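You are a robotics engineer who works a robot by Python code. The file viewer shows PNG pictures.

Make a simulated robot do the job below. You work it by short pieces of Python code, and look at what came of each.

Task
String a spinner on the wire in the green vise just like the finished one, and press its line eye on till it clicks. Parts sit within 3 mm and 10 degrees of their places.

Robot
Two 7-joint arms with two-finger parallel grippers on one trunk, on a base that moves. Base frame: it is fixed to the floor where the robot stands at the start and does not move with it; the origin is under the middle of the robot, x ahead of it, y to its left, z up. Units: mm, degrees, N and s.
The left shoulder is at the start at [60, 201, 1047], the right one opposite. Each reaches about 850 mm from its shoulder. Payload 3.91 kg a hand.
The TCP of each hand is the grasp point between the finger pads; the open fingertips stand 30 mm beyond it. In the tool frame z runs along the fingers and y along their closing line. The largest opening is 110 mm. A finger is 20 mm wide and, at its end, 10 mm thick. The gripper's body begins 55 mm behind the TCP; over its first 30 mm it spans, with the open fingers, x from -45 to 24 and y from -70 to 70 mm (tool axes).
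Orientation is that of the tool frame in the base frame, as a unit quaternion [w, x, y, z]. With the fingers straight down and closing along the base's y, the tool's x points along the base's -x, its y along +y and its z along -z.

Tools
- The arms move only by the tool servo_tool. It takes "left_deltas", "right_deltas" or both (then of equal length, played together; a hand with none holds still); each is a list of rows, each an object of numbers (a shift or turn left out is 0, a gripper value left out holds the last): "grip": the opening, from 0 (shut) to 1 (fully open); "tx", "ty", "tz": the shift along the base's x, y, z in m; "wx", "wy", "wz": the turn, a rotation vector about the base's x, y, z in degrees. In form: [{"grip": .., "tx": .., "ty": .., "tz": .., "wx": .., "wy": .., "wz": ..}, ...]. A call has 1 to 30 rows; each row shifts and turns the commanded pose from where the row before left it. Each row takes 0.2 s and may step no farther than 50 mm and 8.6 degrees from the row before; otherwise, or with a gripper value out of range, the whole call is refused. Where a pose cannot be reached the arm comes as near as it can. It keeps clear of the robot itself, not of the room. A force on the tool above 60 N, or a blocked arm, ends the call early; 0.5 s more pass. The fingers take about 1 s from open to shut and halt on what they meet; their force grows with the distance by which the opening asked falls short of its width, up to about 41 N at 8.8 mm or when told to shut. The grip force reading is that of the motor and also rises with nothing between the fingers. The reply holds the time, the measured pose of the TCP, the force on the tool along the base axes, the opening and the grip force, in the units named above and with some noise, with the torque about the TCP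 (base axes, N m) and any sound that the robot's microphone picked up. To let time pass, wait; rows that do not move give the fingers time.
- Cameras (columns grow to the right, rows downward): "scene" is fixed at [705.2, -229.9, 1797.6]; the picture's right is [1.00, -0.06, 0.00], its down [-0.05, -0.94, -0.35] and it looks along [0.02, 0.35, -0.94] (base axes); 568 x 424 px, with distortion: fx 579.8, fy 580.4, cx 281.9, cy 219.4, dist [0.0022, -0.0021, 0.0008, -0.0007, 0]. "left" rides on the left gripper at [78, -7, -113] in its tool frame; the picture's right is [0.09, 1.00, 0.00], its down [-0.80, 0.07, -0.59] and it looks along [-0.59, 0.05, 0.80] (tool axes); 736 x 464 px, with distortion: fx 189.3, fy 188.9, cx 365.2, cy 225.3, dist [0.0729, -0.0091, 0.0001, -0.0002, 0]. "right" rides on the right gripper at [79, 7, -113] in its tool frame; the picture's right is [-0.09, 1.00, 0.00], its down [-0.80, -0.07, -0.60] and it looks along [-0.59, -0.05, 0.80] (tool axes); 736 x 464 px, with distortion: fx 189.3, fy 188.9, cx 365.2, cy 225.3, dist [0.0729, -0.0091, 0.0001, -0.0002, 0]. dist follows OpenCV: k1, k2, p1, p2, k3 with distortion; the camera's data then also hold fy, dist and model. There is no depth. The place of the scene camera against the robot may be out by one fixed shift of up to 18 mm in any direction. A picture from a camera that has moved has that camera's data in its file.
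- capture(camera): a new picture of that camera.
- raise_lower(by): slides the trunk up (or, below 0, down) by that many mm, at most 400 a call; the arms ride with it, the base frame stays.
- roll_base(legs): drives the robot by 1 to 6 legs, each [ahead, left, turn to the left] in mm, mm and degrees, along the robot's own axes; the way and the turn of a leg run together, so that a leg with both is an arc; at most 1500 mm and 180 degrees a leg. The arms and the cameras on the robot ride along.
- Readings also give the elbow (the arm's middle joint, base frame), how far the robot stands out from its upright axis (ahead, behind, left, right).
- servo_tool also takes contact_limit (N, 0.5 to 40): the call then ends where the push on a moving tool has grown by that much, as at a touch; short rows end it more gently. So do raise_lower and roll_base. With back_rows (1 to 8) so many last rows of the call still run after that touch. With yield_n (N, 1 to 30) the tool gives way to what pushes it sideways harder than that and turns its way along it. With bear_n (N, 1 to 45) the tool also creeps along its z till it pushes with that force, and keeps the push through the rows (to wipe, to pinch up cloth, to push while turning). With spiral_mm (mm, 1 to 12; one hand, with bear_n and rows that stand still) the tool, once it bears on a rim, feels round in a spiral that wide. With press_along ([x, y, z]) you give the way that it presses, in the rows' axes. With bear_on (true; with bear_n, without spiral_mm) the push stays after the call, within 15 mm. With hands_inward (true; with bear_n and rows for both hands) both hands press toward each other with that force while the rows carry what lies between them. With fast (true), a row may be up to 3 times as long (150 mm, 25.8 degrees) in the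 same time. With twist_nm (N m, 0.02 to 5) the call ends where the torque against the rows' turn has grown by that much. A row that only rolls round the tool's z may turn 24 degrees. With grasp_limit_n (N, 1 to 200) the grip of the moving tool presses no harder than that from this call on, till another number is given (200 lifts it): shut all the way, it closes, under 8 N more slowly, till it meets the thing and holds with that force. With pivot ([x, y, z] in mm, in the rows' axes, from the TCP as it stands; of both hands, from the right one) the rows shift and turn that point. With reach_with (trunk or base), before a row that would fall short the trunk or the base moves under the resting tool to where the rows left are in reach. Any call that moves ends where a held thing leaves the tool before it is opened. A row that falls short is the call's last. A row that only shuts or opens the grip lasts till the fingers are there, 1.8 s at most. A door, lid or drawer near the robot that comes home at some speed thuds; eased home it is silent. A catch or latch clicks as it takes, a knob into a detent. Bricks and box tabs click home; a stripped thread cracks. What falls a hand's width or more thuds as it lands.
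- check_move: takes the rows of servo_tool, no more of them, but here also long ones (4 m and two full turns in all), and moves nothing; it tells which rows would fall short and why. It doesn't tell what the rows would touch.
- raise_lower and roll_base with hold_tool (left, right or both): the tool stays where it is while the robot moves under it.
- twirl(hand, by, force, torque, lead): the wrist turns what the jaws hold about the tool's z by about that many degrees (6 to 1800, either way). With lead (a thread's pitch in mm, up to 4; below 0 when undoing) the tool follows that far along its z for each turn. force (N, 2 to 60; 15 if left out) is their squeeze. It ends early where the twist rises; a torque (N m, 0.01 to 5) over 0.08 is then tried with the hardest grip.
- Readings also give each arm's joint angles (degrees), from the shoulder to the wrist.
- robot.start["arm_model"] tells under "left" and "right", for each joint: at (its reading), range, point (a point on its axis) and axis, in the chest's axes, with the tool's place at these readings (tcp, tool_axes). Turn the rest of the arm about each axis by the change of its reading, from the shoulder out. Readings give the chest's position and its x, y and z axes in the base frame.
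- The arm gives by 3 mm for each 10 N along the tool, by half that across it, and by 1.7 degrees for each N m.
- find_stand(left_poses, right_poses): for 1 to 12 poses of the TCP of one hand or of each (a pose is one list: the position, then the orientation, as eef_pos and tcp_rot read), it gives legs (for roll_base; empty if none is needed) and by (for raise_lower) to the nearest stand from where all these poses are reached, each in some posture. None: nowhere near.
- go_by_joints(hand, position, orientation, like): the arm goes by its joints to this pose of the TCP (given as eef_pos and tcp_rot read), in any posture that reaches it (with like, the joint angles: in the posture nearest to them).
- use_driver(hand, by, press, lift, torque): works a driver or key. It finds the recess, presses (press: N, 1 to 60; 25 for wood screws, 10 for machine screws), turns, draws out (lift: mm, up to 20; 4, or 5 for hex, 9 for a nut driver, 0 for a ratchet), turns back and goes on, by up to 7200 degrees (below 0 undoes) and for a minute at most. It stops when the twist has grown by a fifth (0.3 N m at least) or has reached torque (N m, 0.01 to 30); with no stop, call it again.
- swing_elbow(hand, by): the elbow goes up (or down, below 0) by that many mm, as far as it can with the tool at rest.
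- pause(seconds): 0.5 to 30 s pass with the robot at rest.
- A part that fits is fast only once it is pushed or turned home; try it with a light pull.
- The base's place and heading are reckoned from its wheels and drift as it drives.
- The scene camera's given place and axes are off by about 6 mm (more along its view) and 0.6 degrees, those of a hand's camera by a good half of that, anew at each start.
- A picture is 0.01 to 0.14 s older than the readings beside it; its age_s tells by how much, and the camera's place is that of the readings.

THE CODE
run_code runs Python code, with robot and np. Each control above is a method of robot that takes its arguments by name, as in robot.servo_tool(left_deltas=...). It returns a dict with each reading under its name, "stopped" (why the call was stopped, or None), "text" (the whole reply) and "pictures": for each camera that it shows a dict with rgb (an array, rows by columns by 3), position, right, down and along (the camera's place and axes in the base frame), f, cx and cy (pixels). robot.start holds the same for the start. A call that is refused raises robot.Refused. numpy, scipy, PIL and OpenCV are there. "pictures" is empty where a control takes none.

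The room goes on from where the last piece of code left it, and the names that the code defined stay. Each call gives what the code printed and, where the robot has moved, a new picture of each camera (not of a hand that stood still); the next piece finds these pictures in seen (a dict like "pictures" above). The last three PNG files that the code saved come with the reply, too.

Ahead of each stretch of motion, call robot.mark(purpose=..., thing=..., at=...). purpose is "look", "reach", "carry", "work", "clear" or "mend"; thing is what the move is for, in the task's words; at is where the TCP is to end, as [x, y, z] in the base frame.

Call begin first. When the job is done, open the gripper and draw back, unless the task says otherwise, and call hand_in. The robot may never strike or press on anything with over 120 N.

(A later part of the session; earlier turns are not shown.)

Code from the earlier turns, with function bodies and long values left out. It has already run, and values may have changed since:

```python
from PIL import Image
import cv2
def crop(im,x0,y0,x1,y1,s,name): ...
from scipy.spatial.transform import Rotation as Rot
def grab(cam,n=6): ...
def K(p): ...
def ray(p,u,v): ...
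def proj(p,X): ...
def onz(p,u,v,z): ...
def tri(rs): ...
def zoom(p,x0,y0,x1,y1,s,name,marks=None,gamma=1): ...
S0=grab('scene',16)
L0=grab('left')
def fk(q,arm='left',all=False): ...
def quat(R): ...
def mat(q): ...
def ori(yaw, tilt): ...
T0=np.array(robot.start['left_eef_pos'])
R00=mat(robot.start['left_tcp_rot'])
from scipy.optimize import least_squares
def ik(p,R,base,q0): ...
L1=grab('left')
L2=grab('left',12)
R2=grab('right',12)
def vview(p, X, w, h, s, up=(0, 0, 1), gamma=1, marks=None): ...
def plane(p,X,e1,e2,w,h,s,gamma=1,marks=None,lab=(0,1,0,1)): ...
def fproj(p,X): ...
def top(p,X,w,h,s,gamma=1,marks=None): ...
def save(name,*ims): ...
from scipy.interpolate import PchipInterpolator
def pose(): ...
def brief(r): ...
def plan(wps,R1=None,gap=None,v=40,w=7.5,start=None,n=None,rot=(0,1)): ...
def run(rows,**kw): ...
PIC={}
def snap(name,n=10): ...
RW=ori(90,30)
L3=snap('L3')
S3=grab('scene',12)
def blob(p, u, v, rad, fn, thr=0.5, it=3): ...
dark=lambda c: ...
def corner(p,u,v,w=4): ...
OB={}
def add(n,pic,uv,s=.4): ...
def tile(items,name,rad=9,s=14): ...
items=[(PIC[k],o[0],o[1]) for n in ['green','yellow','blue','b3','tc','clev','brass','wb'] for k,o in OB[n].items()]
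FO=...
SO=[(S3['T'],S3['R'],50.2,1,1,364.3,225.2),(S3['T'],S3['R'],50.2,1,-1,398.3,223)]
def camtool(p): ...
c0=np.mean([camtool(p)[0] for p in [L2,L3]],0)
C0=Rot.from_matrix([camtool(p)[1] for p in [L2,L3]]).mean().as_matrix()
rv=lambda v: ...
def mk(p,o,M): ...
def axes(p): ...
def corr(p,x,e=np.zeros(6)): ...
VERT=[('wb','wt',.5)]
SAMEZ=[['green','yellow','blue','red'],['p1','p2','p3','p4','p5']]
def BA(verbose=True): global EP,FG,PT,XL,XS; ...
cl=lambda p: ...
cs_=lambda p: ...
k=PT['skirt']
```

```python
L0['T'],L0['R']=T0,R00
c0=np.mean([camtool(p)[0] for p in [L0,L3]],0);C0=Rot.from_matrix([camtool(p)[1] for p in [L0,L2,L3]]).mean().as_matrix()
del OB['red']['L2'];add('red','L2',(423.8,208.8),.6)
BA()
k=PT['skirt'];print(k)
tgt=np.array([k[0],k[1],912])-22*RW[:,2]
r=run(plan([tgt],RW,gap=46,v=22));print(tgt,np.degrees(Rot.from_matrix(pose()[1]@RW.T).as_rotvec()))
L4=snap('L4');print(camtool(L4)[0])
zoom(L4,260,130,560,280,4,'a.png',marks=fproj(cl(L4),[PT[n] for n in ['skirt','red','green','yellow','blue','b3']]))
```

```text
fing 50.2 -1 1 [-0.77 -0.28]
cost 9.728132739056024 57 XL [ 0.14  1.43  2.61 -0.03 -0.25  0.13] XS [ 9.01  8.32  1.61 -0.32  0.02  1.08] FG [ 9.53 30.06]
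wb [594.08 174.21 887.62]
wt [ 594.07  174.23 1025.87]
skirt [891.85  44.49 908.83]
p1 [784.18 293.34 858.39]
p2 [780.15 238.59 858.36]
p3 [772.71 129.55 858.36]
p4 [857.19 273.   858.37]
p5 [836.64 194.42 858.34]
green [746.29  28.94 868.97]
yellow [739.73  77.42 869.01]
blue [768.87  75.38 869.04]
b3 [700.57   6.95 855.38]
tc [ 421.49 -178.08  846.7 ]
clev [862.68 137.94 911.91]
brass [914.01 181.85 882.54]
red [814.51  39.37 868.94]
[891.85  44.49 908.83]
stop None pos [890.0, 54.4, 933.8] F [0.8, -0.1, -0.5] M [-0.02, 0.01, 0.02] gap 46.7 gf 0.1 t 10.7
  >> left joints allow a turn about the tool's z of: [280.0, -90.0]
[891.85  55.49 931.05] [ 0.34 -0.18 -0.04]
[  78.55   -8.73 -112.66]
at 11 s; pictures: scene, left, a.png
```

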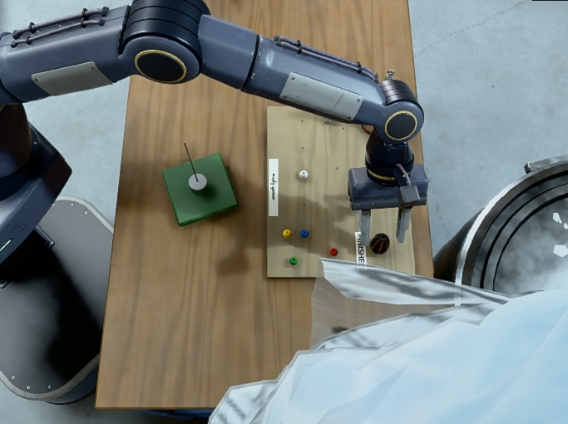

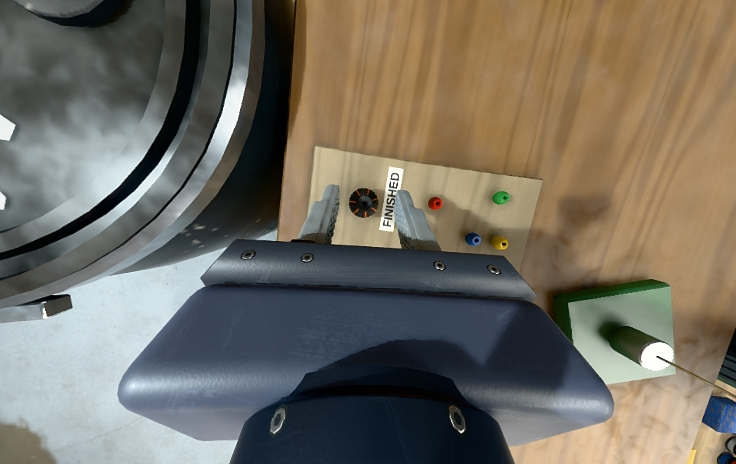

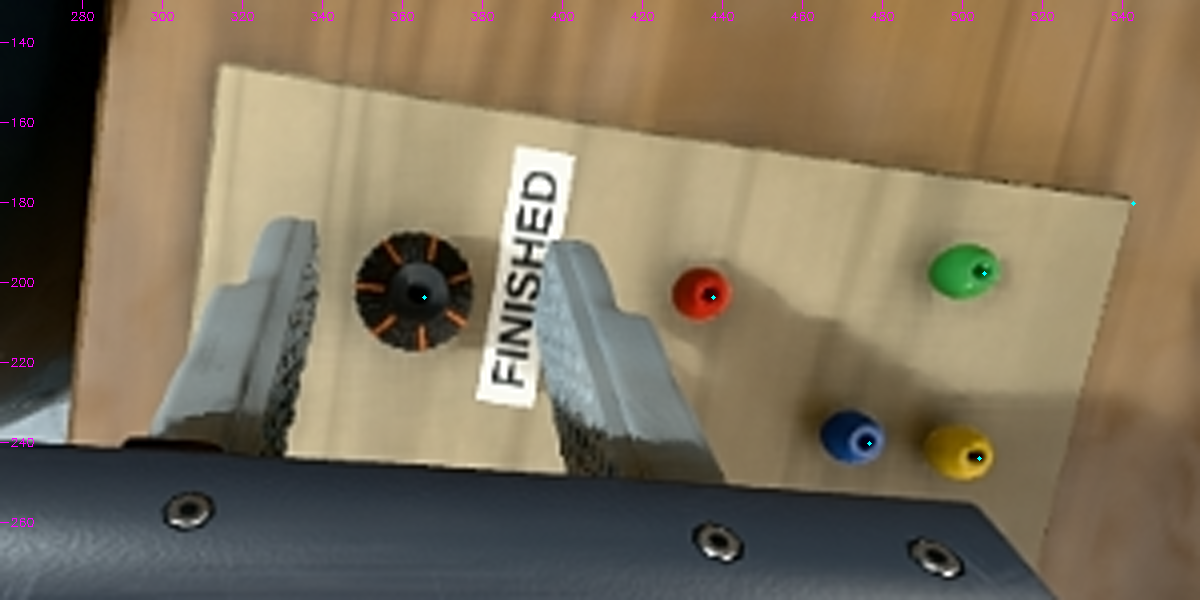

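```python
def tcp_of(p):
    R=axes(p)@C0.T; return p['position']-R@c0,R
L4b=snap('L4b')
for p in [L4,seen['left'],L4b]:
    T,R=tcp_of(p);print(T,np.degrees(Rot.from_matrix(R@RW.T).as_rotvec()),p['age_s'],blob(p,364,202,4,dark))
print(r['pictures'].keys())
for k,p in r['pictures'].items():
    if k=='left': print(tcp_of(p)[0],blob(p,364,202,4,dark))
q=robot.check_move(left_deltas=[{'tz':-0.001}]);print(q.keys(),q.get('left_eef_pos'))
```

```text
[891.27  54.08 933.4 ] [ 0.4  -0.11 -0.11] 0.02 (363.99, 203.66)
[891.27  54.08 933.4 ] [ 0.4  -0.11 -0.11] 0.02 (363.98, 203.68)
[891.27  54.08 933.4 ] [ 0.4  -0.11 -0.11] 0.02 (364.0, 203.64)
dict_keys([])
dict_keys(['stopped', 'text', 'every row is in reach', 'pictures']) None
at 11 s; pictures: scene
```

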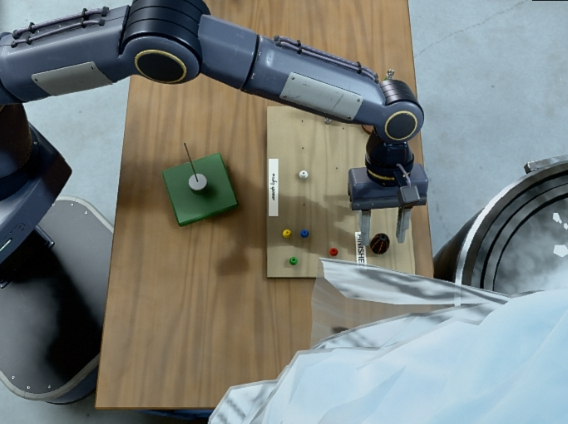

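```python
print(L1['position']-L0['position'])
c0=np.array([78.2,-7.3,-112.9])
def pose(): return tcp_of(robot.capture(camera='left')['pictures']['left'])
for p in [L2,L3,L4]: p['T'],p['R']=tcp_of(p)
SO=[(L3['T'],L3['R'])+s[2:] for s in SO]
def circle(p,X,r0,dr,fn=lambda c:c.mean(-1),sign=1,arc=None,n=72):
    # fit a level circle round X to the edges in picture p (already corrected)
    X=np.array(X,float);im=np.array(p['rgb'],'float32')
    th=np.radians(np.arange(n)*360/n)
    if arc is not None: th=np.array([t for t in th if arc(np.degrees(t))])
    for it in range(3):
        rr=np.arange(r0-dr,r0+dr,.05)
        Pn=X+np.stack([np.outer(np.cos(th),rr),np.outer(np.sin(th),rr),np.zeros((len(th),len(rr)))],-1)
        uv=fproj(p,Pn.reshape(-1,3)).reshape(len(th),len(rr),2).astype('float32')
        from scipy.ndimage import gaussian_filter1d,map_coordinates
        x0,y0=int(uv[...,0].min())-4,int(uv[...,1].min())-4
        sub=fn(im[y0:int(uv[...,1].max())+6,x0:int(uv[...,0].max())+6])
        g=map_coordinates(sub,[uv[...,1]-y0,uv[...,0]-x0],order=3)
        g=sign*gaussian_filter1d(g,6,axis=1,order=1,mode='nearest');e=rr[g.argmax(1)];w=np.clip(g.max(1)/np.median(g.max(1)),0,1)
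        pts=np.stack([e*np.cos(th),e*np.sin(th)],1)
        s=least_squares(lambda x:w*(np.linalg.norm(pts-x[:2],axis=1)-x[2]),[0,0,r0],loss='cauchy',f_scale=.25)
        X[:2]+=s.x[:2];r0=s.x[2];dr=max(dr*.7,min(dr,1.2))
    return X,round(r0,2),round(float(np.median(np.abs(s.fun))),2)
for p in [L3,L4]:
    print(circle(cl(p),[891.8,44.5,909],2,1.5),circle(cl(p),[891.8,44.5,873],15,3))
for n in ['red','green','yellow','blue']:
    add(n,'L4',blob(L4,*(fproj(cl(L4),PT[n])[0]-.5),3,dark))
add('b3','L4',(542.6,179),.6);add('wb','L4',(656.6,355.7),.8)
add('skirt','L4',fproj(cl(L4),circle(cl(L4),[891.8,44.5,909],2,1.5)[0])[0],.3)
tile([(L4,)+OB[n]['L4'][:2] for n in ['red','green','yellow','blue','b3','wb','skirt']],'a.png')
BA()
save('b.png',top(cl(L4),[892,44,890],70,50,12,gamma=.6))
```

```text
[-0.5  0.5 50.1]
(array([891.88,  44.62, 909.  ]), np.float64(1.9), 0.05) (array([891.82,  44.2 , 873.  ]), np.float64(15.11), 0.11)
(array([893.07,  43.8 , 909.  ]), np.float64(2.27), 0.1) (array([893.08,  43.6 , 873.  ]), np.float64(15.04), 0.07)
fing 50.2 1 1 [-0.6  -0.03]
fing 50.2 -1 1 [-0.81 -0.28]
cost 13.198104266475717 71 XL [ 0.51  1.68  2.25  0.03 -0.37  0.11] XS [ 7.45  6.23 -0.22 -0.46  0.11  1.13] FG [ 9.54 30.11]
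wb [593.94 174.4  886.93]
wt [ 593.96  174.34 1026.19]
skirt [892.41  44.19 907.6 ]
p1 [784.66 293.73 857.06]
p2 [780.56 238.82 857.04]
p3 [772.98 129.51 857.05]
p4 [857.83 273.21 857.05]
p5 [837.16 194.47 857.02]
green [746.33  28.66 868.14]
yellow [739.7   77.26 868.24]
blue [768.91  75.28 868.26]
b3 [700.46   6.26 854.91]
tc [ 420.28 -178.85  845.48]
clev [863.1  137.84 911.04]
brass [914.72 181.82 881.28]
red [814.69  39.01 868.14]
at 11 s; pictures: a.png, b.png
```

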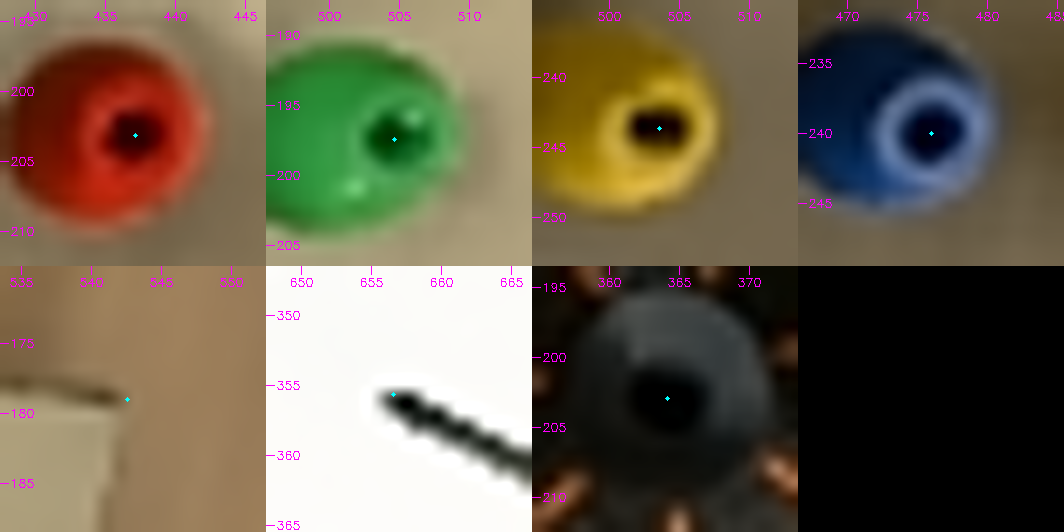

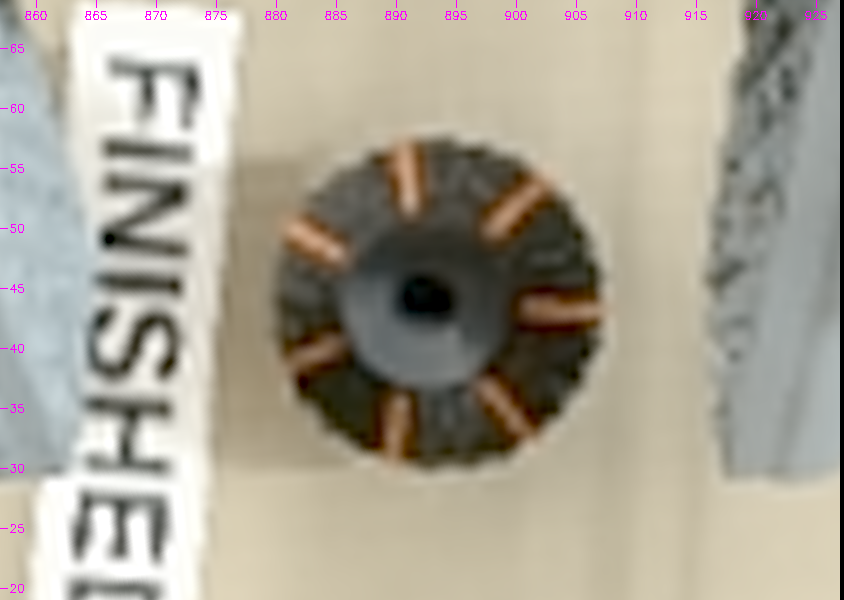

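```python
import inspect
def BA(verbose=True):
    global XL,XS,PT,FG,EP
    names=[n for n in OB if len(OB[n])>1];lp=sorted({k for n in names for k in OB[n] if k!='S'})
    x0=np.r_[XL,XS,FG,np.concatenate([EP.get(k,np.zeros(6)) for k in lp]),np.concatenate([PT[n] if n in PT else tri([ray(PIC[k],o[0],o[1]) for k,o in OB[n].items()])[0] for n in names])]
    AX={k:axes(PIC[k]) for k in lp}
    def f(x,out=False):
        e={k:x[14+6*i:20+6*i] for i,k in enumerate(lp)};Rx=rv(x[3:6])
        P=dict(zip(names,x[14+6*len(lp):].reshape(-1,3)))
        cs={k:mk(PIC[k],PIC[k]['position']+AX[k]@x[:3]+e[k][:3],rv(e[k][3:])@AX[k]@Rx) for k in lp};cs['S']=corr(S0,x[6:12]);res=[x[:3]/3,x[3:6]/.4,x[6:9]/12,x[9:12]/.8,[(x[12]-10)/.7,(x[13]-30)/.5]]
        for k in lp: res+=[e[k][:3]/.5,e[k][3:]/.1]
        for k,c in cs.items():
            ns=[n for n in names if k in OB[n]];o=np.array([OB[n][k] for n in ns]);d=fproj(c,[P[n] for n in ns])-o[:,:2];res.append((d/o[:,2:]).ravel())
            if out:
                for n,a,b in zip(ns,d,o):
                    if np.abs(a).max()>max(.5,1.5*b[2]): print('res',n,k,a)
        ct=corr(mk(L2,c0,C0),x[:6])
        for g,sx,sy,u,v,s in FO:
            res.append((fproj(ct,[sx*x[12],sy*g/2,x[13]])[0]-(u,v))/s)
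        for T,R,g,sx,sy,u,v in SO:
            res.append((fproj(cs['S'],T+R@[sx*x[12],sy*g/2,x[13]])[0]-(u,v))/.6)
        for a,b,s in VERT:
            if a in P and b in P: res.append((P[a]-P[b])[:2]/s)
        for g in SAMEZ:
            z=np.array([P[n][2] for n in g]);res.append((z-z.mean())/.4)
        if out: return P,e
        return np.concatenate(res)
    s=least_squares(f,x0,loss='soft_l1',f_scale=2,max_nfev=25);PT,EP=f(s.x,True);XL=s.x[:6];XS=s.x[6:12];FG=s.x[12:14]
    print('cost',round(s.cost,1),len(s.fun)-len(x0),'XL',XL,'XS',XS,'FG',FG)
    if verbose:
        for n in (PT if verbose is True else verbose): print(n,PT[n])
def rel(d,R1=None,**kw):
    T,R=pose();return plan([T+np.array(d,float)],R1,start=(T,R),**kw)
def rerr(p,Rt): return np.degrees(Rot.from_matrix(p['R']@Rt.T).as_rotvec())
r=run(rel([1.7,.5,-40.4],RW,v=12))
L5=snap('L5');print(L5['T'],rerr(L5,RW))
a=circle(cl(L5),[892.5,44,907.5],2,1.5);b=circle(cl(L5),[892.5,44,873],15,3);print(a,b)
print('tool',L5['R'].T@(a[0]-L5['T']),L5['R'].T@(b[0]-L5['T']))
save('b.png',top(cl(L5),[892,44,873],70,50,12,gamma=.6))
```

```text
stop None pos [893.0, 55.4, 891.4] F [-0.2, 0.1, -0.9] M [-0.01, 0.03, -0.01] gap 46.7 gf 0.0 t 12.3
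  >> left joints allow a turn about the tool's z of: [280.0, -90.0]
[891.54  55.06 892.22] [-0.01 -0.01 -0.02]
(array([891.97,  44.58, 907.5 ]), np.float64(2.24), 0.1) (array([891.91,  44.62, 873.  ]), np.float64(15.17), 0.23)
tool [16.72 -0.44 -7.99] [-0.57 -0.37 21.87]
at 12 s; pictures: scene, left, b.png
```

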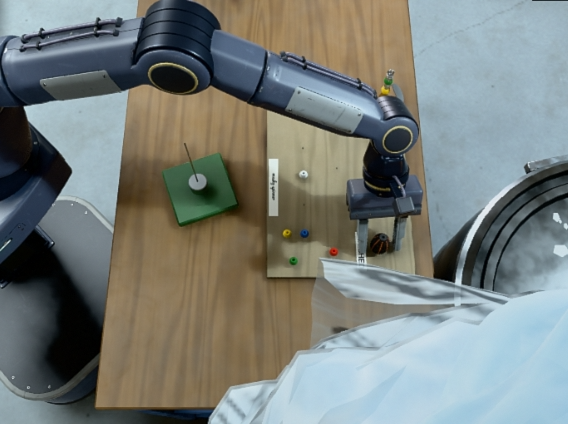

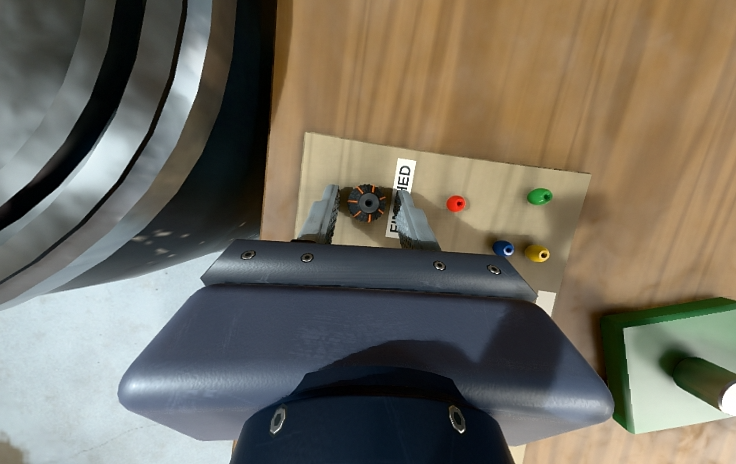

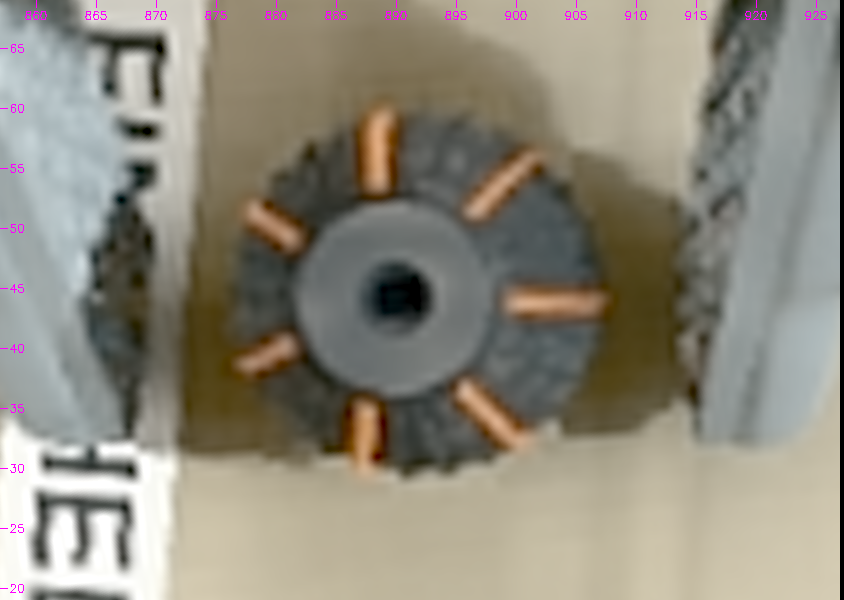

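```python
r=run([{'grip':0}],grasp_limit_n=18)
L6=snap('L6');print(L6['T'],rerr(L6,RW))
a=circle(cl(L6),[892.5,44,907.5],2,1.5);b=circle(cl(L6),[892.5,44,873],15,3);print(a,b)
print('tool',L6['R'].T@(a[0]-L6['T']),L6['R'].T@(b[0]-L6['T']))
save('b.png',top(cl(L6),[892,44,873],70,50,12,gamma=.6))
```

```text
stop None pos [892.0, 54.8, 892.9] F [-0.4, 0.3, 1.7] M [-0.01, -0.02, 0.01] gap 32.3 gf 15.7 t 13.8
  >> left_mean force: [-0.08, 0.2, 0.04]
  >> right_mean force: [-0.07, 0.09, -0.13]
  >> left joints allow a turn about the tool's z of: [280.0, -90.0]
[892.44  54.45 892.41] [-0.15  0.09 -0.25]
(array([892.5 ,  44.12, 907.5 ]), np.float64(2.05), 0.1) (array([892.  ,  44.13, 873.  ]), np.float64(15.08), 0.13)
tool [16.52 -0.08 -7.86] [-0.82  0.37 21.97]
at 14 s; pictures: scene, left, b.png
```

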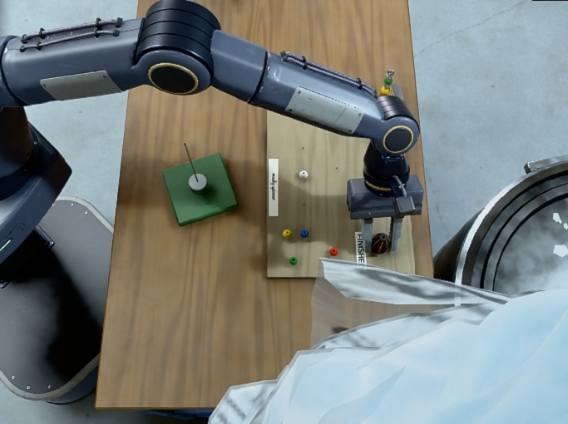

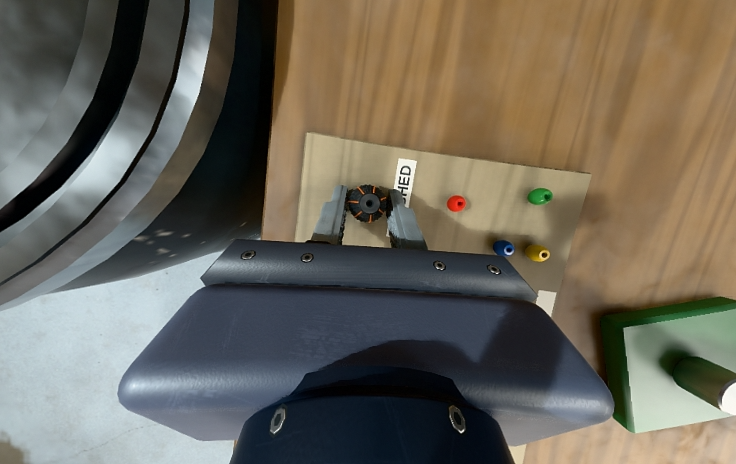

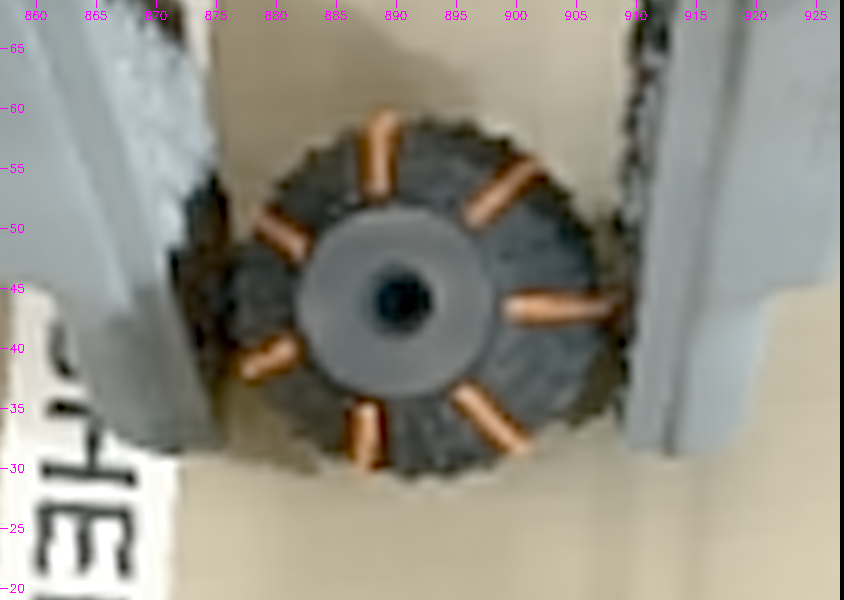

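```python
W=PT['wt'].copy()
robot.mark(purpose='carry',thing='spinner skirt',at=[594,185,924])
T,R=pose()
rows=[{'tz':d/1e3} for d in [3,8,16,24]]
def cont(wps,p0,R0,R1=None,v=40,gap=None,rot=(0,1),w=7.5):
    # path that starts in motion and eases out
    Wp=np.array([p0]+[np.array(x,float) for x in wps]); d=np.r_[0,np.cumsum(np.linalg.norm(np.diff(Wp,axis=0),axis=1))];f=PchipInterpolator(d/d[-1],Wp)
    rvv=np.zeros(3) if R1 is None else np.degrees(Rot.from_matrix(R1@R0.T).as_rotvec());N=2
    while True:
        k=np.arange(N)+.5; sp=np.minimum(1,np.minimum((k+1.5)/2.8,(N-k)/2.8)); s=np.r_[0,np.cumsum(sp)]/sp.sum()
        dp=np.diff(f(s),axis=0); sr=np.diff(np.clip((s-rot[0])/(rot[1]-rot[0]),0,1))
        if np.linalg.norm(dp,axis=1).max()<=v and sr.max()*np.linalg.norm(rvv)<=w: break
        N+=1
    rows=[{k:float(x) for k,x in dict(tx=a[0]/1e3,ty=a[1]/1e3,tz=a[2]/1e3,wx=rvv[0]*b,wy=rvv[1]*b,wz=rvv[2]*b).items()} for a,b in zip(dp,sr)]
    if gap is not None: rows[0]['grip']=gap/110
    return rows
tgt=[594,185-25,1070]
rows+=cont([T+[-12,4,85],[770,98,1052],[670,135,1072],tgt],T+[0,0,51],R,RW)
print(len(rows));r=run(rows)
L7=snap('L7');print(L7['T'],rerr(L7,RW));S7=grab('scene',10)
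zoom(L7,300,140,440,260,8,'a.png',marks=fproj(cl(L7),[PT['wt']]))
zoom(S7,150,80,230,200,8,'b.png')
```

```text
16
stop None pos [594.7, 161.1, 1070.2] F [0.8, 0.3, -0.1] M [0.0, 0.0, 0.0] gap 32.3 gf 16.6 t 18.1
  >> left joints allow a turn about the tool's z of: [340.0, -80.0]
[ 594.01  160.97 1069.79] [-0.08 -0.13  0.01]
at 18 s; pictures: scene, left, a.png, b.png
```

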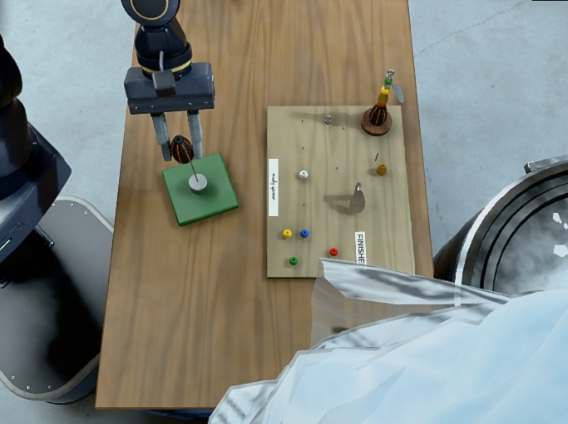

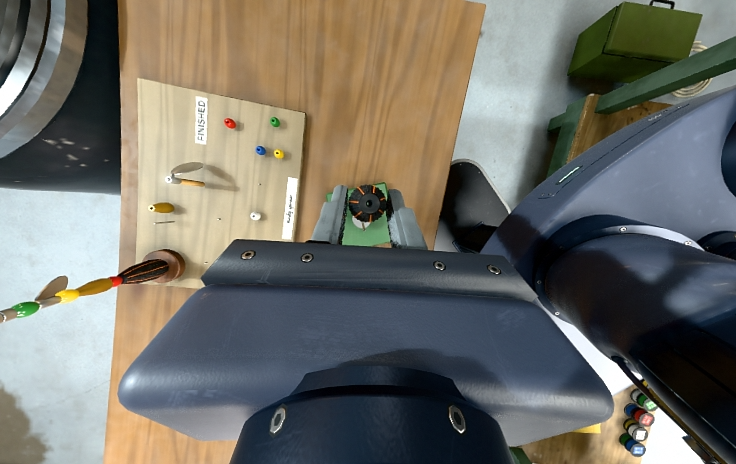

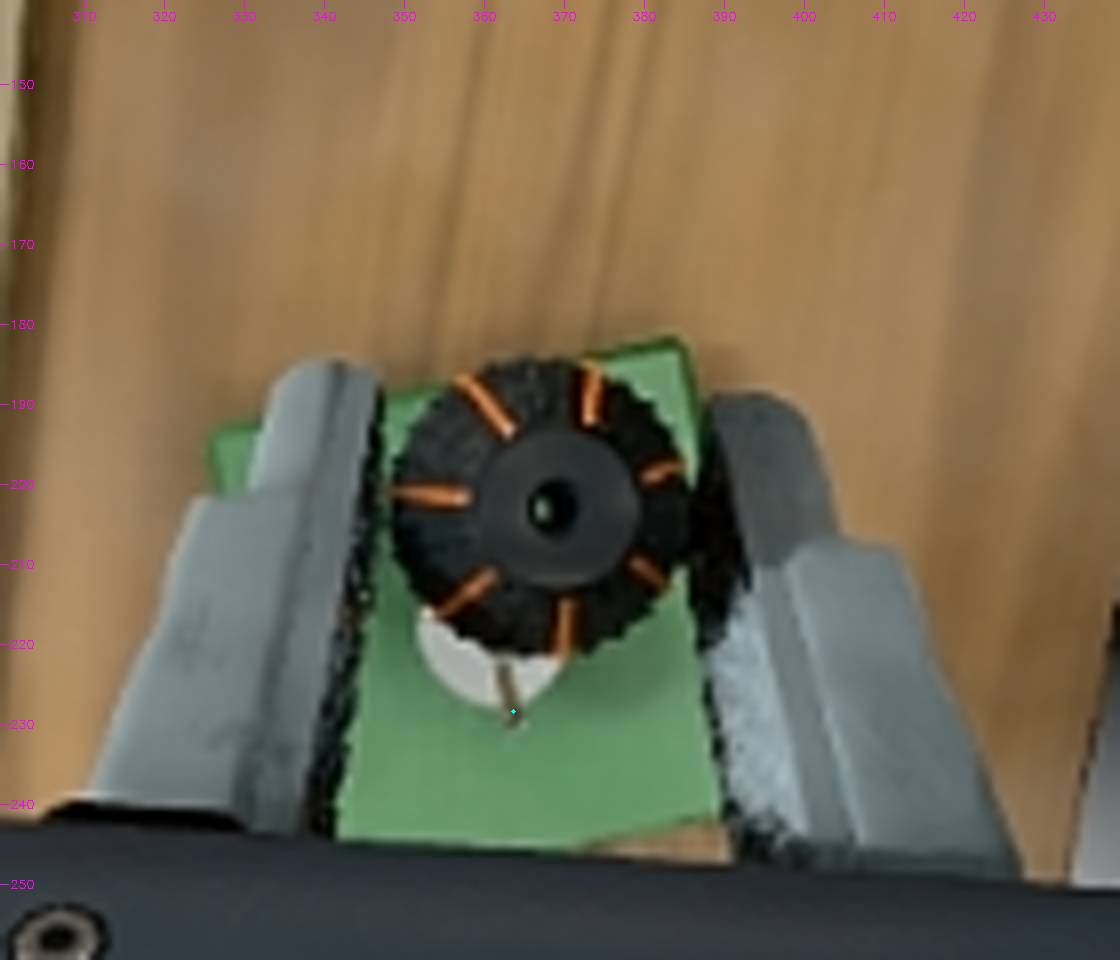

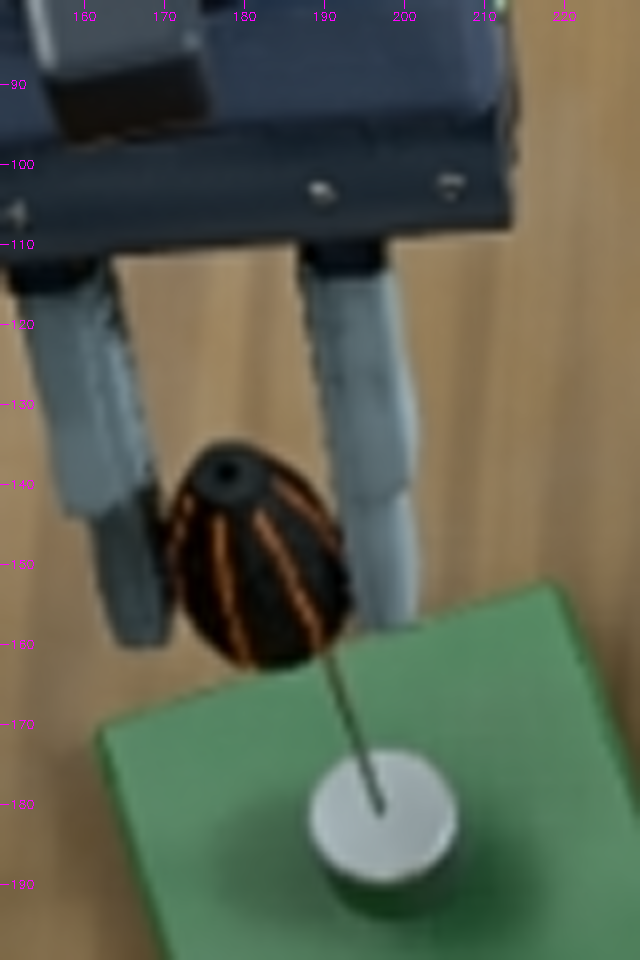

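```python
zoom(L7,350,190,385,235,22,'a.png',gamma=.7)
def auto(pic,names,rad=2.5,s=.4):
    p=PIC[pic];it=[]
    for n in names:
        uv=fproj(cl(p),PT[n])[0];b=blob(p,*uv,rad,dark);add(n,pic,b,s);it.append((p,)+b)
    return it
it=auto('L7',['red','green','yellow','blue','p3','p5','p4'])+auto('L7',['clev','brass'],1.8,.5)
it+=[(L7,)+tuple(fproj(cl(L7),PT[n])[0]) for n in ['b3','tc']];print(it[-2][1:],it[-1][1:])
tile(it,'b.png')
zoom(L7,0,150,220,340,5,'c.png')
```

```text
(np.float64(305.09154621477535), np.float64(112.28539512695407)) (np.float64(485.5119012419569), np.float64(2.8109680422359986))
Traceback (most recent call last):
  File "code20", line 10, in <module>
    tile(it,'b.png')
    ~~~~^^^^^^^^^^^^
  File "code12", line 27, in tile
    zoom(p,x0,y0,x0+2*rad+1,y0+2*rad+1,s,'t.tmp.bmp',marks=[(u,v)]);ims.append(np.array(Image.open('t.tmp.bmp')))
    ~~~~^^^^^^^^^^^^^^^^^^^^^^^^^^^^^^^^^^^^^^^^^^^^^^^^^^^^^^^^^^^
  File "code2", line 27, in zoom
    c=np.clip(cv2.resize(c,None,fx=s,fy=s,interpolation=cv2.INTER_CUBIC),0,255).astype('uint8').copy()
              ~~~~~~~~~~^^^^^^^^^^^^^^^^^^^^^^^^^^^^^^^^^^^^^^^^^^^^^^^^
cv2.error: OpenCV(4.12.0) /io/opencv/modules/imgproc/src/resize.cpp:4208: error: (-215:Assertion failed) !ssize.empty() in function 'resize'
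at 18 s; pictures: a.png
```

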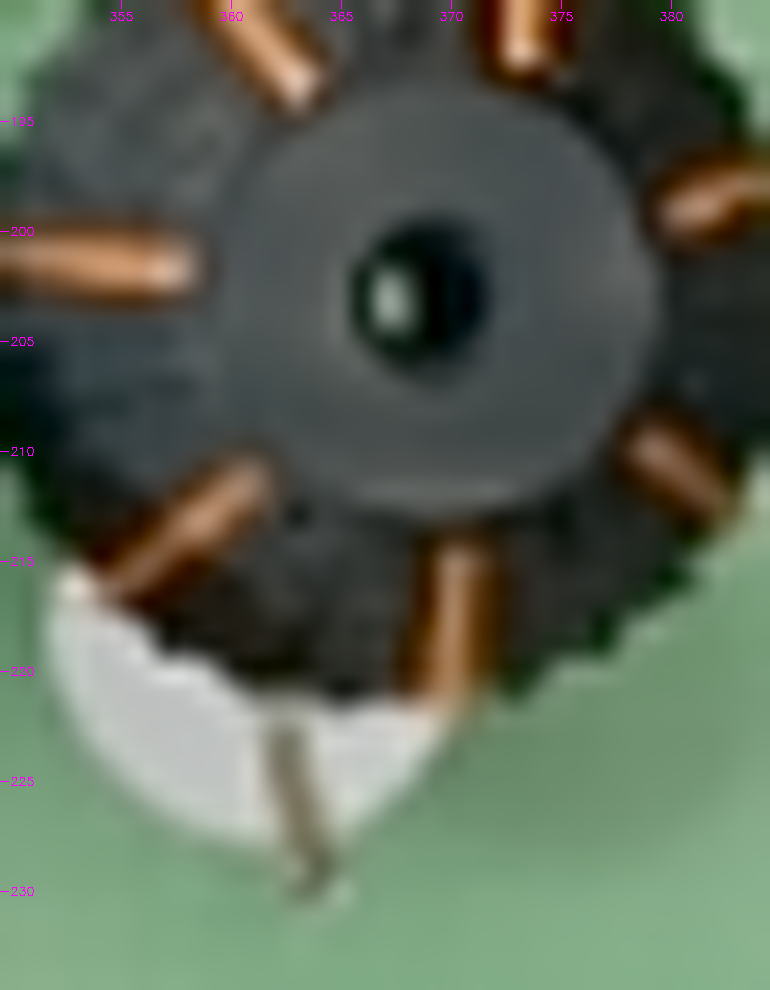

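```python
tile(it[:-1],'b.png')
zoom(L7,0,150,220,340,5,'c.png')
add('wt','L7',(363.9,229.8),.3)
BA()
p=cl(L7);T,R=L7['T'],L7['R'];zt=T[2]+15.1
a=circle(p,[T[0],T[1]-10.4,zt],2.1,.9);a2=circle(p,[T[0],T[1]-10.4,zt],6.2,1.2,sign=-1);b=circle(p,[T[0],T[1]-10.4,zt-34.5],15,2,arc=lambda t:25<t%180<155)
print(a,a2,b);print('tip',onz(p,363.9,229.8,PT['wt'][2]),'T',T,EP['L7'])
print('sliver',onz(p,367.3,203.1,zt-50),onz(p,368.4,203.1,zt-50),onz(p,366.1,203.1,zt))
```

```text
cost 14.5 91 XL [ 0.25  1.46  2.14 -0.04 -0.3   0.19] XS [ 5.35  8.01 -0.28 -0.32  0.25  1.18] FG [ 9.57 30.09]
wb [594.25 174.91 887.48]
wt [ 594.09  174.96 1026.18]
skirt [892.44  44.32 908.65]
p1 [785.29 294.13 858.07]
p2 [781.11 239.2  858.05]
p3 [773.01 129.94 858.  ]
p4 [858.75 273.41 858.12]
p5 [837.65 194.82 858.02]
green [746.69  29.06 868.94]
yellow [740.14  77.6  869.07]
blue [769.31  75.55 869.14]
b3 [700.75   6.77 855.55]
tc [ 420.75 -177.75  846.17]
clev [863.25 137.85 912.33]
brass [915.17 182.1  882.64]
red [814.83  39.39 868.91]
(array([ 594.33,  150.56, 1084.89]), np.float64(2.11), 0.05) (array([ 593.69,  150.64, 1084.89]), np.float64(6.17), 0.05) (array([ 593.71,  150.58, 1050.39]), np.float64(15.11), 0.13)
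tip [ 593.75  175.68 1026.18] T [ 594.01  160.97 1069.79] [ 0.23 -0.39 -0.13 -0.05  0.    0.03]
sliver [ 592.79  150.3  1034.89] [ 591.81  150.23 1034.89] [ 595.82  150.72 1084.89]
at 18 s; pictures: b.png, c.png
```

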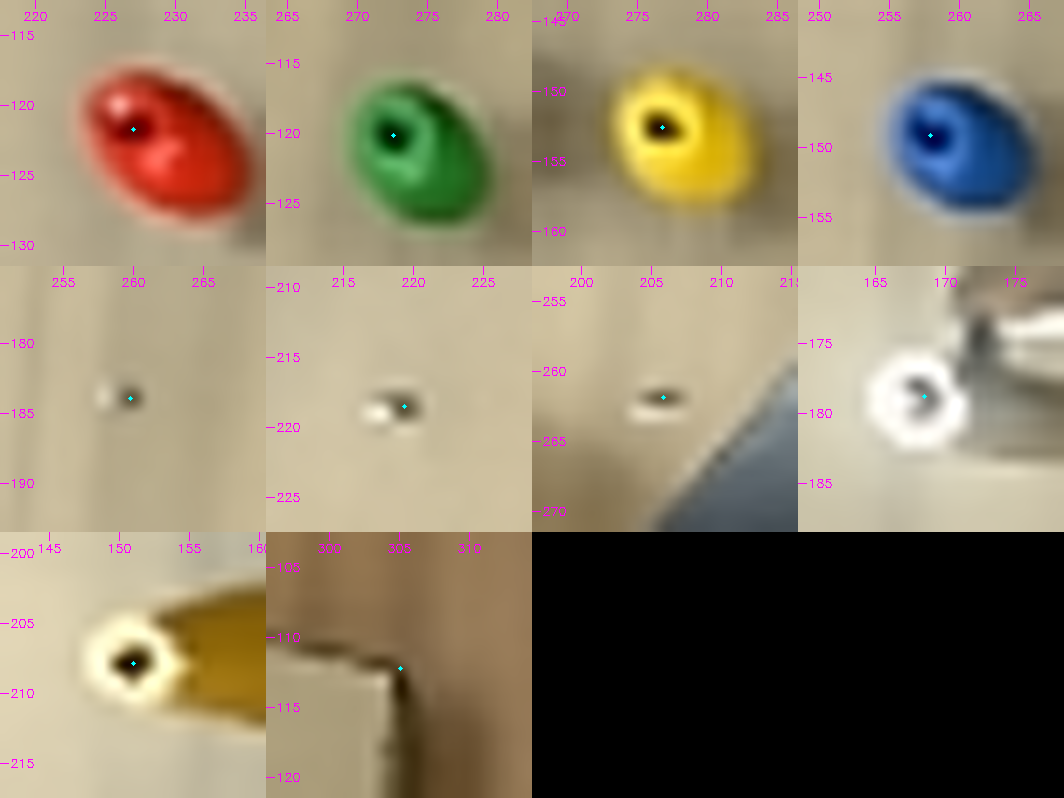

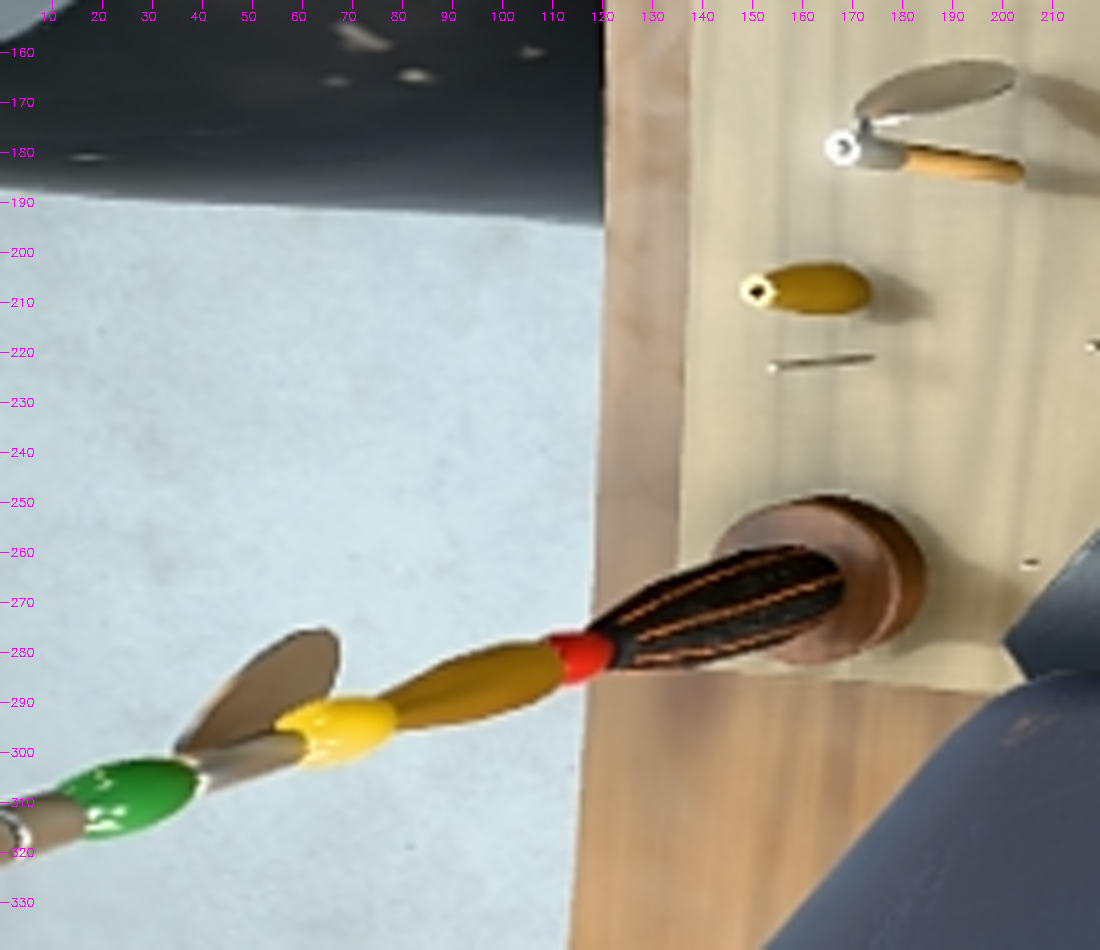

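```python
from scipy.ndimage import map_coordinates,gaussian_filter
ZB,ZT=856.0,846.0
bq=np.array([onz(cs_(S0),u,v,ZB)[:2] for u,v in [(266.6,276.8),(267,106),(400.3,105.3),(415.5,275.5)]],'float32')
tq=np.array([onz(cs_(S0),u,v,ZT)[:2] for u,v in [(95,406.7),(160,-200),(390,-200),(446,406)]],'float32')
vq=np.array([onz(cs_(S0),u,v,858)[:2] for u,v in [(162,170.5),(219,152.5),(238.5,205),(179,224)]],'float32')
FIN=tri([ray(cs_(S0),388,80.6),ray(cl(L2),639,197.5)])[0];EYE=tri([ray(cs_(S0),327.7,119.5),ray(cl(L2),554,128)])[0];PIN=tri([ray(cs_(S0),377.8,152.5),ray(cl(L2),522.5,193.5),ray(cl(L7),154,223)])[0]
print(bq,vq,FIN,EYE,PIN)
CYL=[(PT[n][:2],9,870) for n in ['red','green','yellow','blue']]+[(PT['brass'][:2],10,885),(PIN[:2],3,890),(PT['clev'][:2]+[-2,-14],24,914),(FIN[:2],32,1020),(EYE[:2],8,882),(PT['skirt'][:2],18,910),(onz(cs_(S0),303,174,862)[:2],9,870),(PT['wt'][:2],18,1030)]
GM=np.zeros((464,736),'uint8')
cv2.fillPoly(GM,[np.array([(230,232),(300,232),(318,178),(414,183),(442,243),(520,250),(545,300),(625,400),(625,464),(110,464),(110,380),(185,275)])],1)
def occl(p):
    m=GM.copy()
    th=np.linspace(0,6.28,12)
    for c,rad,z in CYL:
        Pn=np.array([[c[0]+rad*np.cos(t),c[1]+rad*np.sin(t),zz] for t in th for zz in (ZB,z)])
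        d=Pn-p['position'];ok=(d@p['along'])/np.linalg.norm(d,axis=1)>.36
        if ok.sum()>2: cv2.fillConvexPoly(m,cv2.convexHull(fproj(p,Pn[ok]).astype('int32')),1)
    m[:4]=1;m[-4:]=1;m[:,:4]=1;m[:,-4:]=1
    return cv2.dilate(m,np.ones((7,7),'uint8'))
def bp(p):
    g=np.log(np.array(p['rgb'],float).mean(2)+25);return gaussian_filter(g,.8)-gaussian_filter(g,2.5)
def onzs(p,uv,z):
    xy=cv2.undistortPointsIter(uv[:,None].astype(float),K(p),np.array(p['dist'],float),None,None,(3,60,1e-9))[:,0]
    d=xy[:,:1]*p['right']+xy[:,1:]*p['down']+p['along'];return p['position']+d*((z-p['position'][2])/d[:,2:])
def inpoly(q,X,m):
    ok=np.ones(len(X),bool);c=q.mean(0)
    for i in range(len(q)):
        a,b=q[i],q[(i+1)%len(q)];n=np.array([-(b-a)[1],(b-a)[0]]);n=n/np.linalg.norm(n);n*=np.sign((c-a)@n);ok&=(X[:,:2]-a)@n>-m
    return ok
def vo(ref,cur):
    # ref: corrected picture; cur: raw picture. Gives cur with its pose registered to ref.
    c=cl(cur);A,B=bp(ref),bp(c);gy,gx=np.gradient(A);mag=np.hypot(gx,gy)
    v,u=np.nonzero((occl(ref)==0)&(mag>.002));uv=np.stack([u,v],1)
    Xb=onzs(ref,uv,ZB);Xt=onzs(ref,uv,ZT);ib=inpoly(bq,Xb,6)|inpoly(vq,Xb,6);X=np.where(ib[:,None],Xb,Xt);ok=ib|inpoly(tq,Xt,-8)
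    ok&=(X-ref['position'])@ref['along']>0
    q=np.round(fproj(c,X)).astype(int);ok&=(q[:,0]>0)&(q[:,0]<736)&(q[:,1]>0)&(q[:,1]<464);q[~ok]=0;ok&=occl(c)[q[:,1],q[:,0]]==0
    X=X[ok];a=A[v[ok],u[ok]];M=axes(c);Tc=tcp_of(cur)[0]
    from scipy.ndimage import spline_filter
    Bs=spline_filter(B)
    cam=lambda x:mk(c,Tc+x[:3]+rv(x[3:6])@(c['position']-Tc),rv(x[3:6])@M)
    def f(x):
        w=fproj(cam(x),X);return np.r_[(map_coordinates(Bs,[w[:,1],w[:,0]],order=3,prefilter=False)-a)/.01,x[:3]/1.5,x[3:]/.3]
    s=least_squares(f,np.zeros(6),loss='soft_l1',f_scale=1,x_scale=[1,1,1,.2,.2,.2]);o=cam(s.x);o['T']=Tc+s.x[:3];o['R']=rv(s.x[3:])@tcp_of(cur)[1]
    print('vo',len(X),s.x,'rms',round(float(np.std(s.fun)),2));return o
REF=cl(L7);TIP=np.array([593.75,175.65,1026.2])
held=REF['R'].T@(np.array([593.7,150.45,1034.3])-REF['T']);print(held)
r=run(rel([.05,25.2,-4],v=9))
L8=snap('L8');c=vo(REF,L8);print(c['T'],rerr(c,RW),'need',TIP-(c['T']+c['R']@held))
S8=grab('scene',10)
zoom(L8,340,180,395,230,14,'a.png',gamma=.7);zoom(S8,160,110,220,190,10,'b.png')
```

```text
[[700.54   6.24]
 [723.39 331.37]
 [970.52 313.46]
 [947.9  -10.77]] [[528.42 213.69]
 [630.8  241.29]
 [660.56 137.28]
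 [556.95 110.28]] [919.99 281.22 991.03] [831.9  289.97 863.53] [909.23 205.07 885.5 ]
[-8.69  0.39 35.98]
stop None pos [593.2, 186.1, 1065.3] F [0.3, 0.9, -0.5] M [-0.02, -0.03, 0.01] gap 32.3 gf 16.4 t 19.6
  >> left joints allow a turn about the tool's z of: [340.0, -90.0]
vo 44906 [-0.05  0.28 -0.21 -0.04  0.03 -0.05] rms 0.77
[ 593.94  185.76 1065.99] [-0.11 -0.1   0.04] need [ 0.14  0.43 -4.3 ]
at 20 s; pictures: scene, left, a.png, b.png
```

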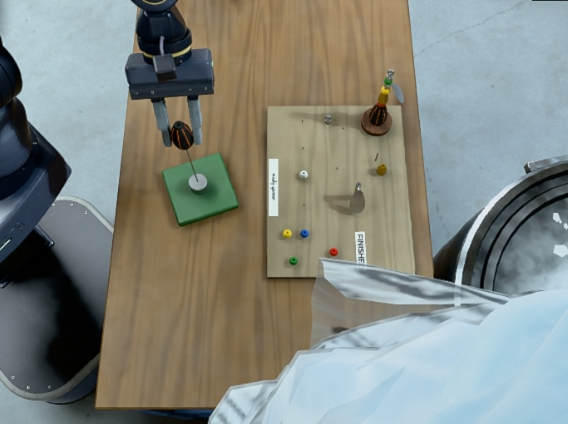

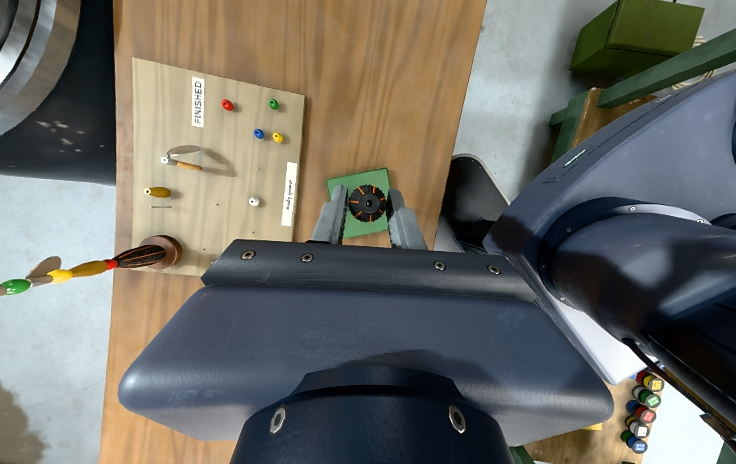

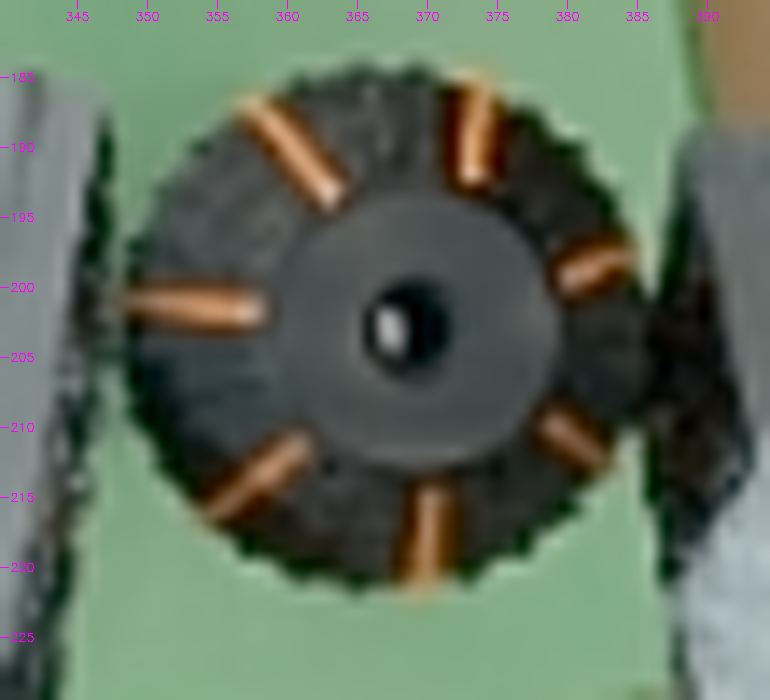

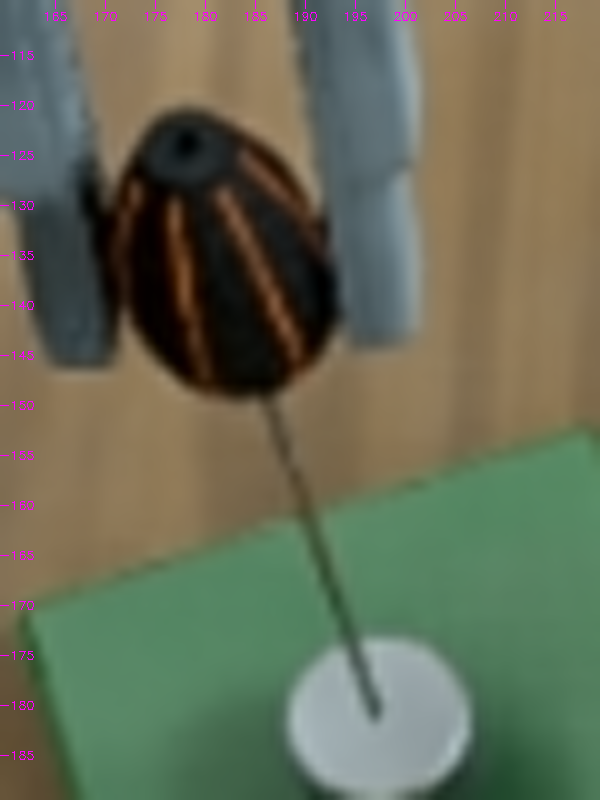

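```python
def down(dist,step,dx=0,dy=0,nl=2):
    n=int(np.ceil(dist/step));return [dict(tz=-dist/n/1e3,tx=float(dx/nl/1e3*(i<nl)),ty=float(dy/nl/1e3*(i<nl))) for i in range(n)]
r=run(down(12,1,.1,.4),contact_limit=2.5)
L9=snap('L9');c=vo(REF,L9);print(c['T'],rerr(c,RW),'need',TIP-(c['T']+c['R']@held))
zoom(L9,340,180,395,230,14,'a.png',gamma=.7)
```

```text
stop stopped in row 7 (left hand): the force on the tool changed by as much as was asked; the commanded pose now lies on the row's line, as far along as the tool got pos [594.8, 185.0, 1062.7] F [-0.7, -0.1, 0.7] M [0.01, 0.03, 0.03] gap 32.3 gf 16.4 t 21.5
  >> left joints allow a turn about the tool's z of: [340.0, -90.0]
  >> stopped in row 7 (left hand): the force on the tool changed by as much as was asked; the commanded pose now lies on the row's line, as far along as the tool got
vo 44143 [ 0.39 -1.11  0.39  0.1   0.1  -0.01] rms 0.78
[ 594.73  185.   1062.05] [-0.09 -0.13  0.01] need [-0.67  1.17 -0.35]
at 21 s; pictures: scene, left, a.png
```

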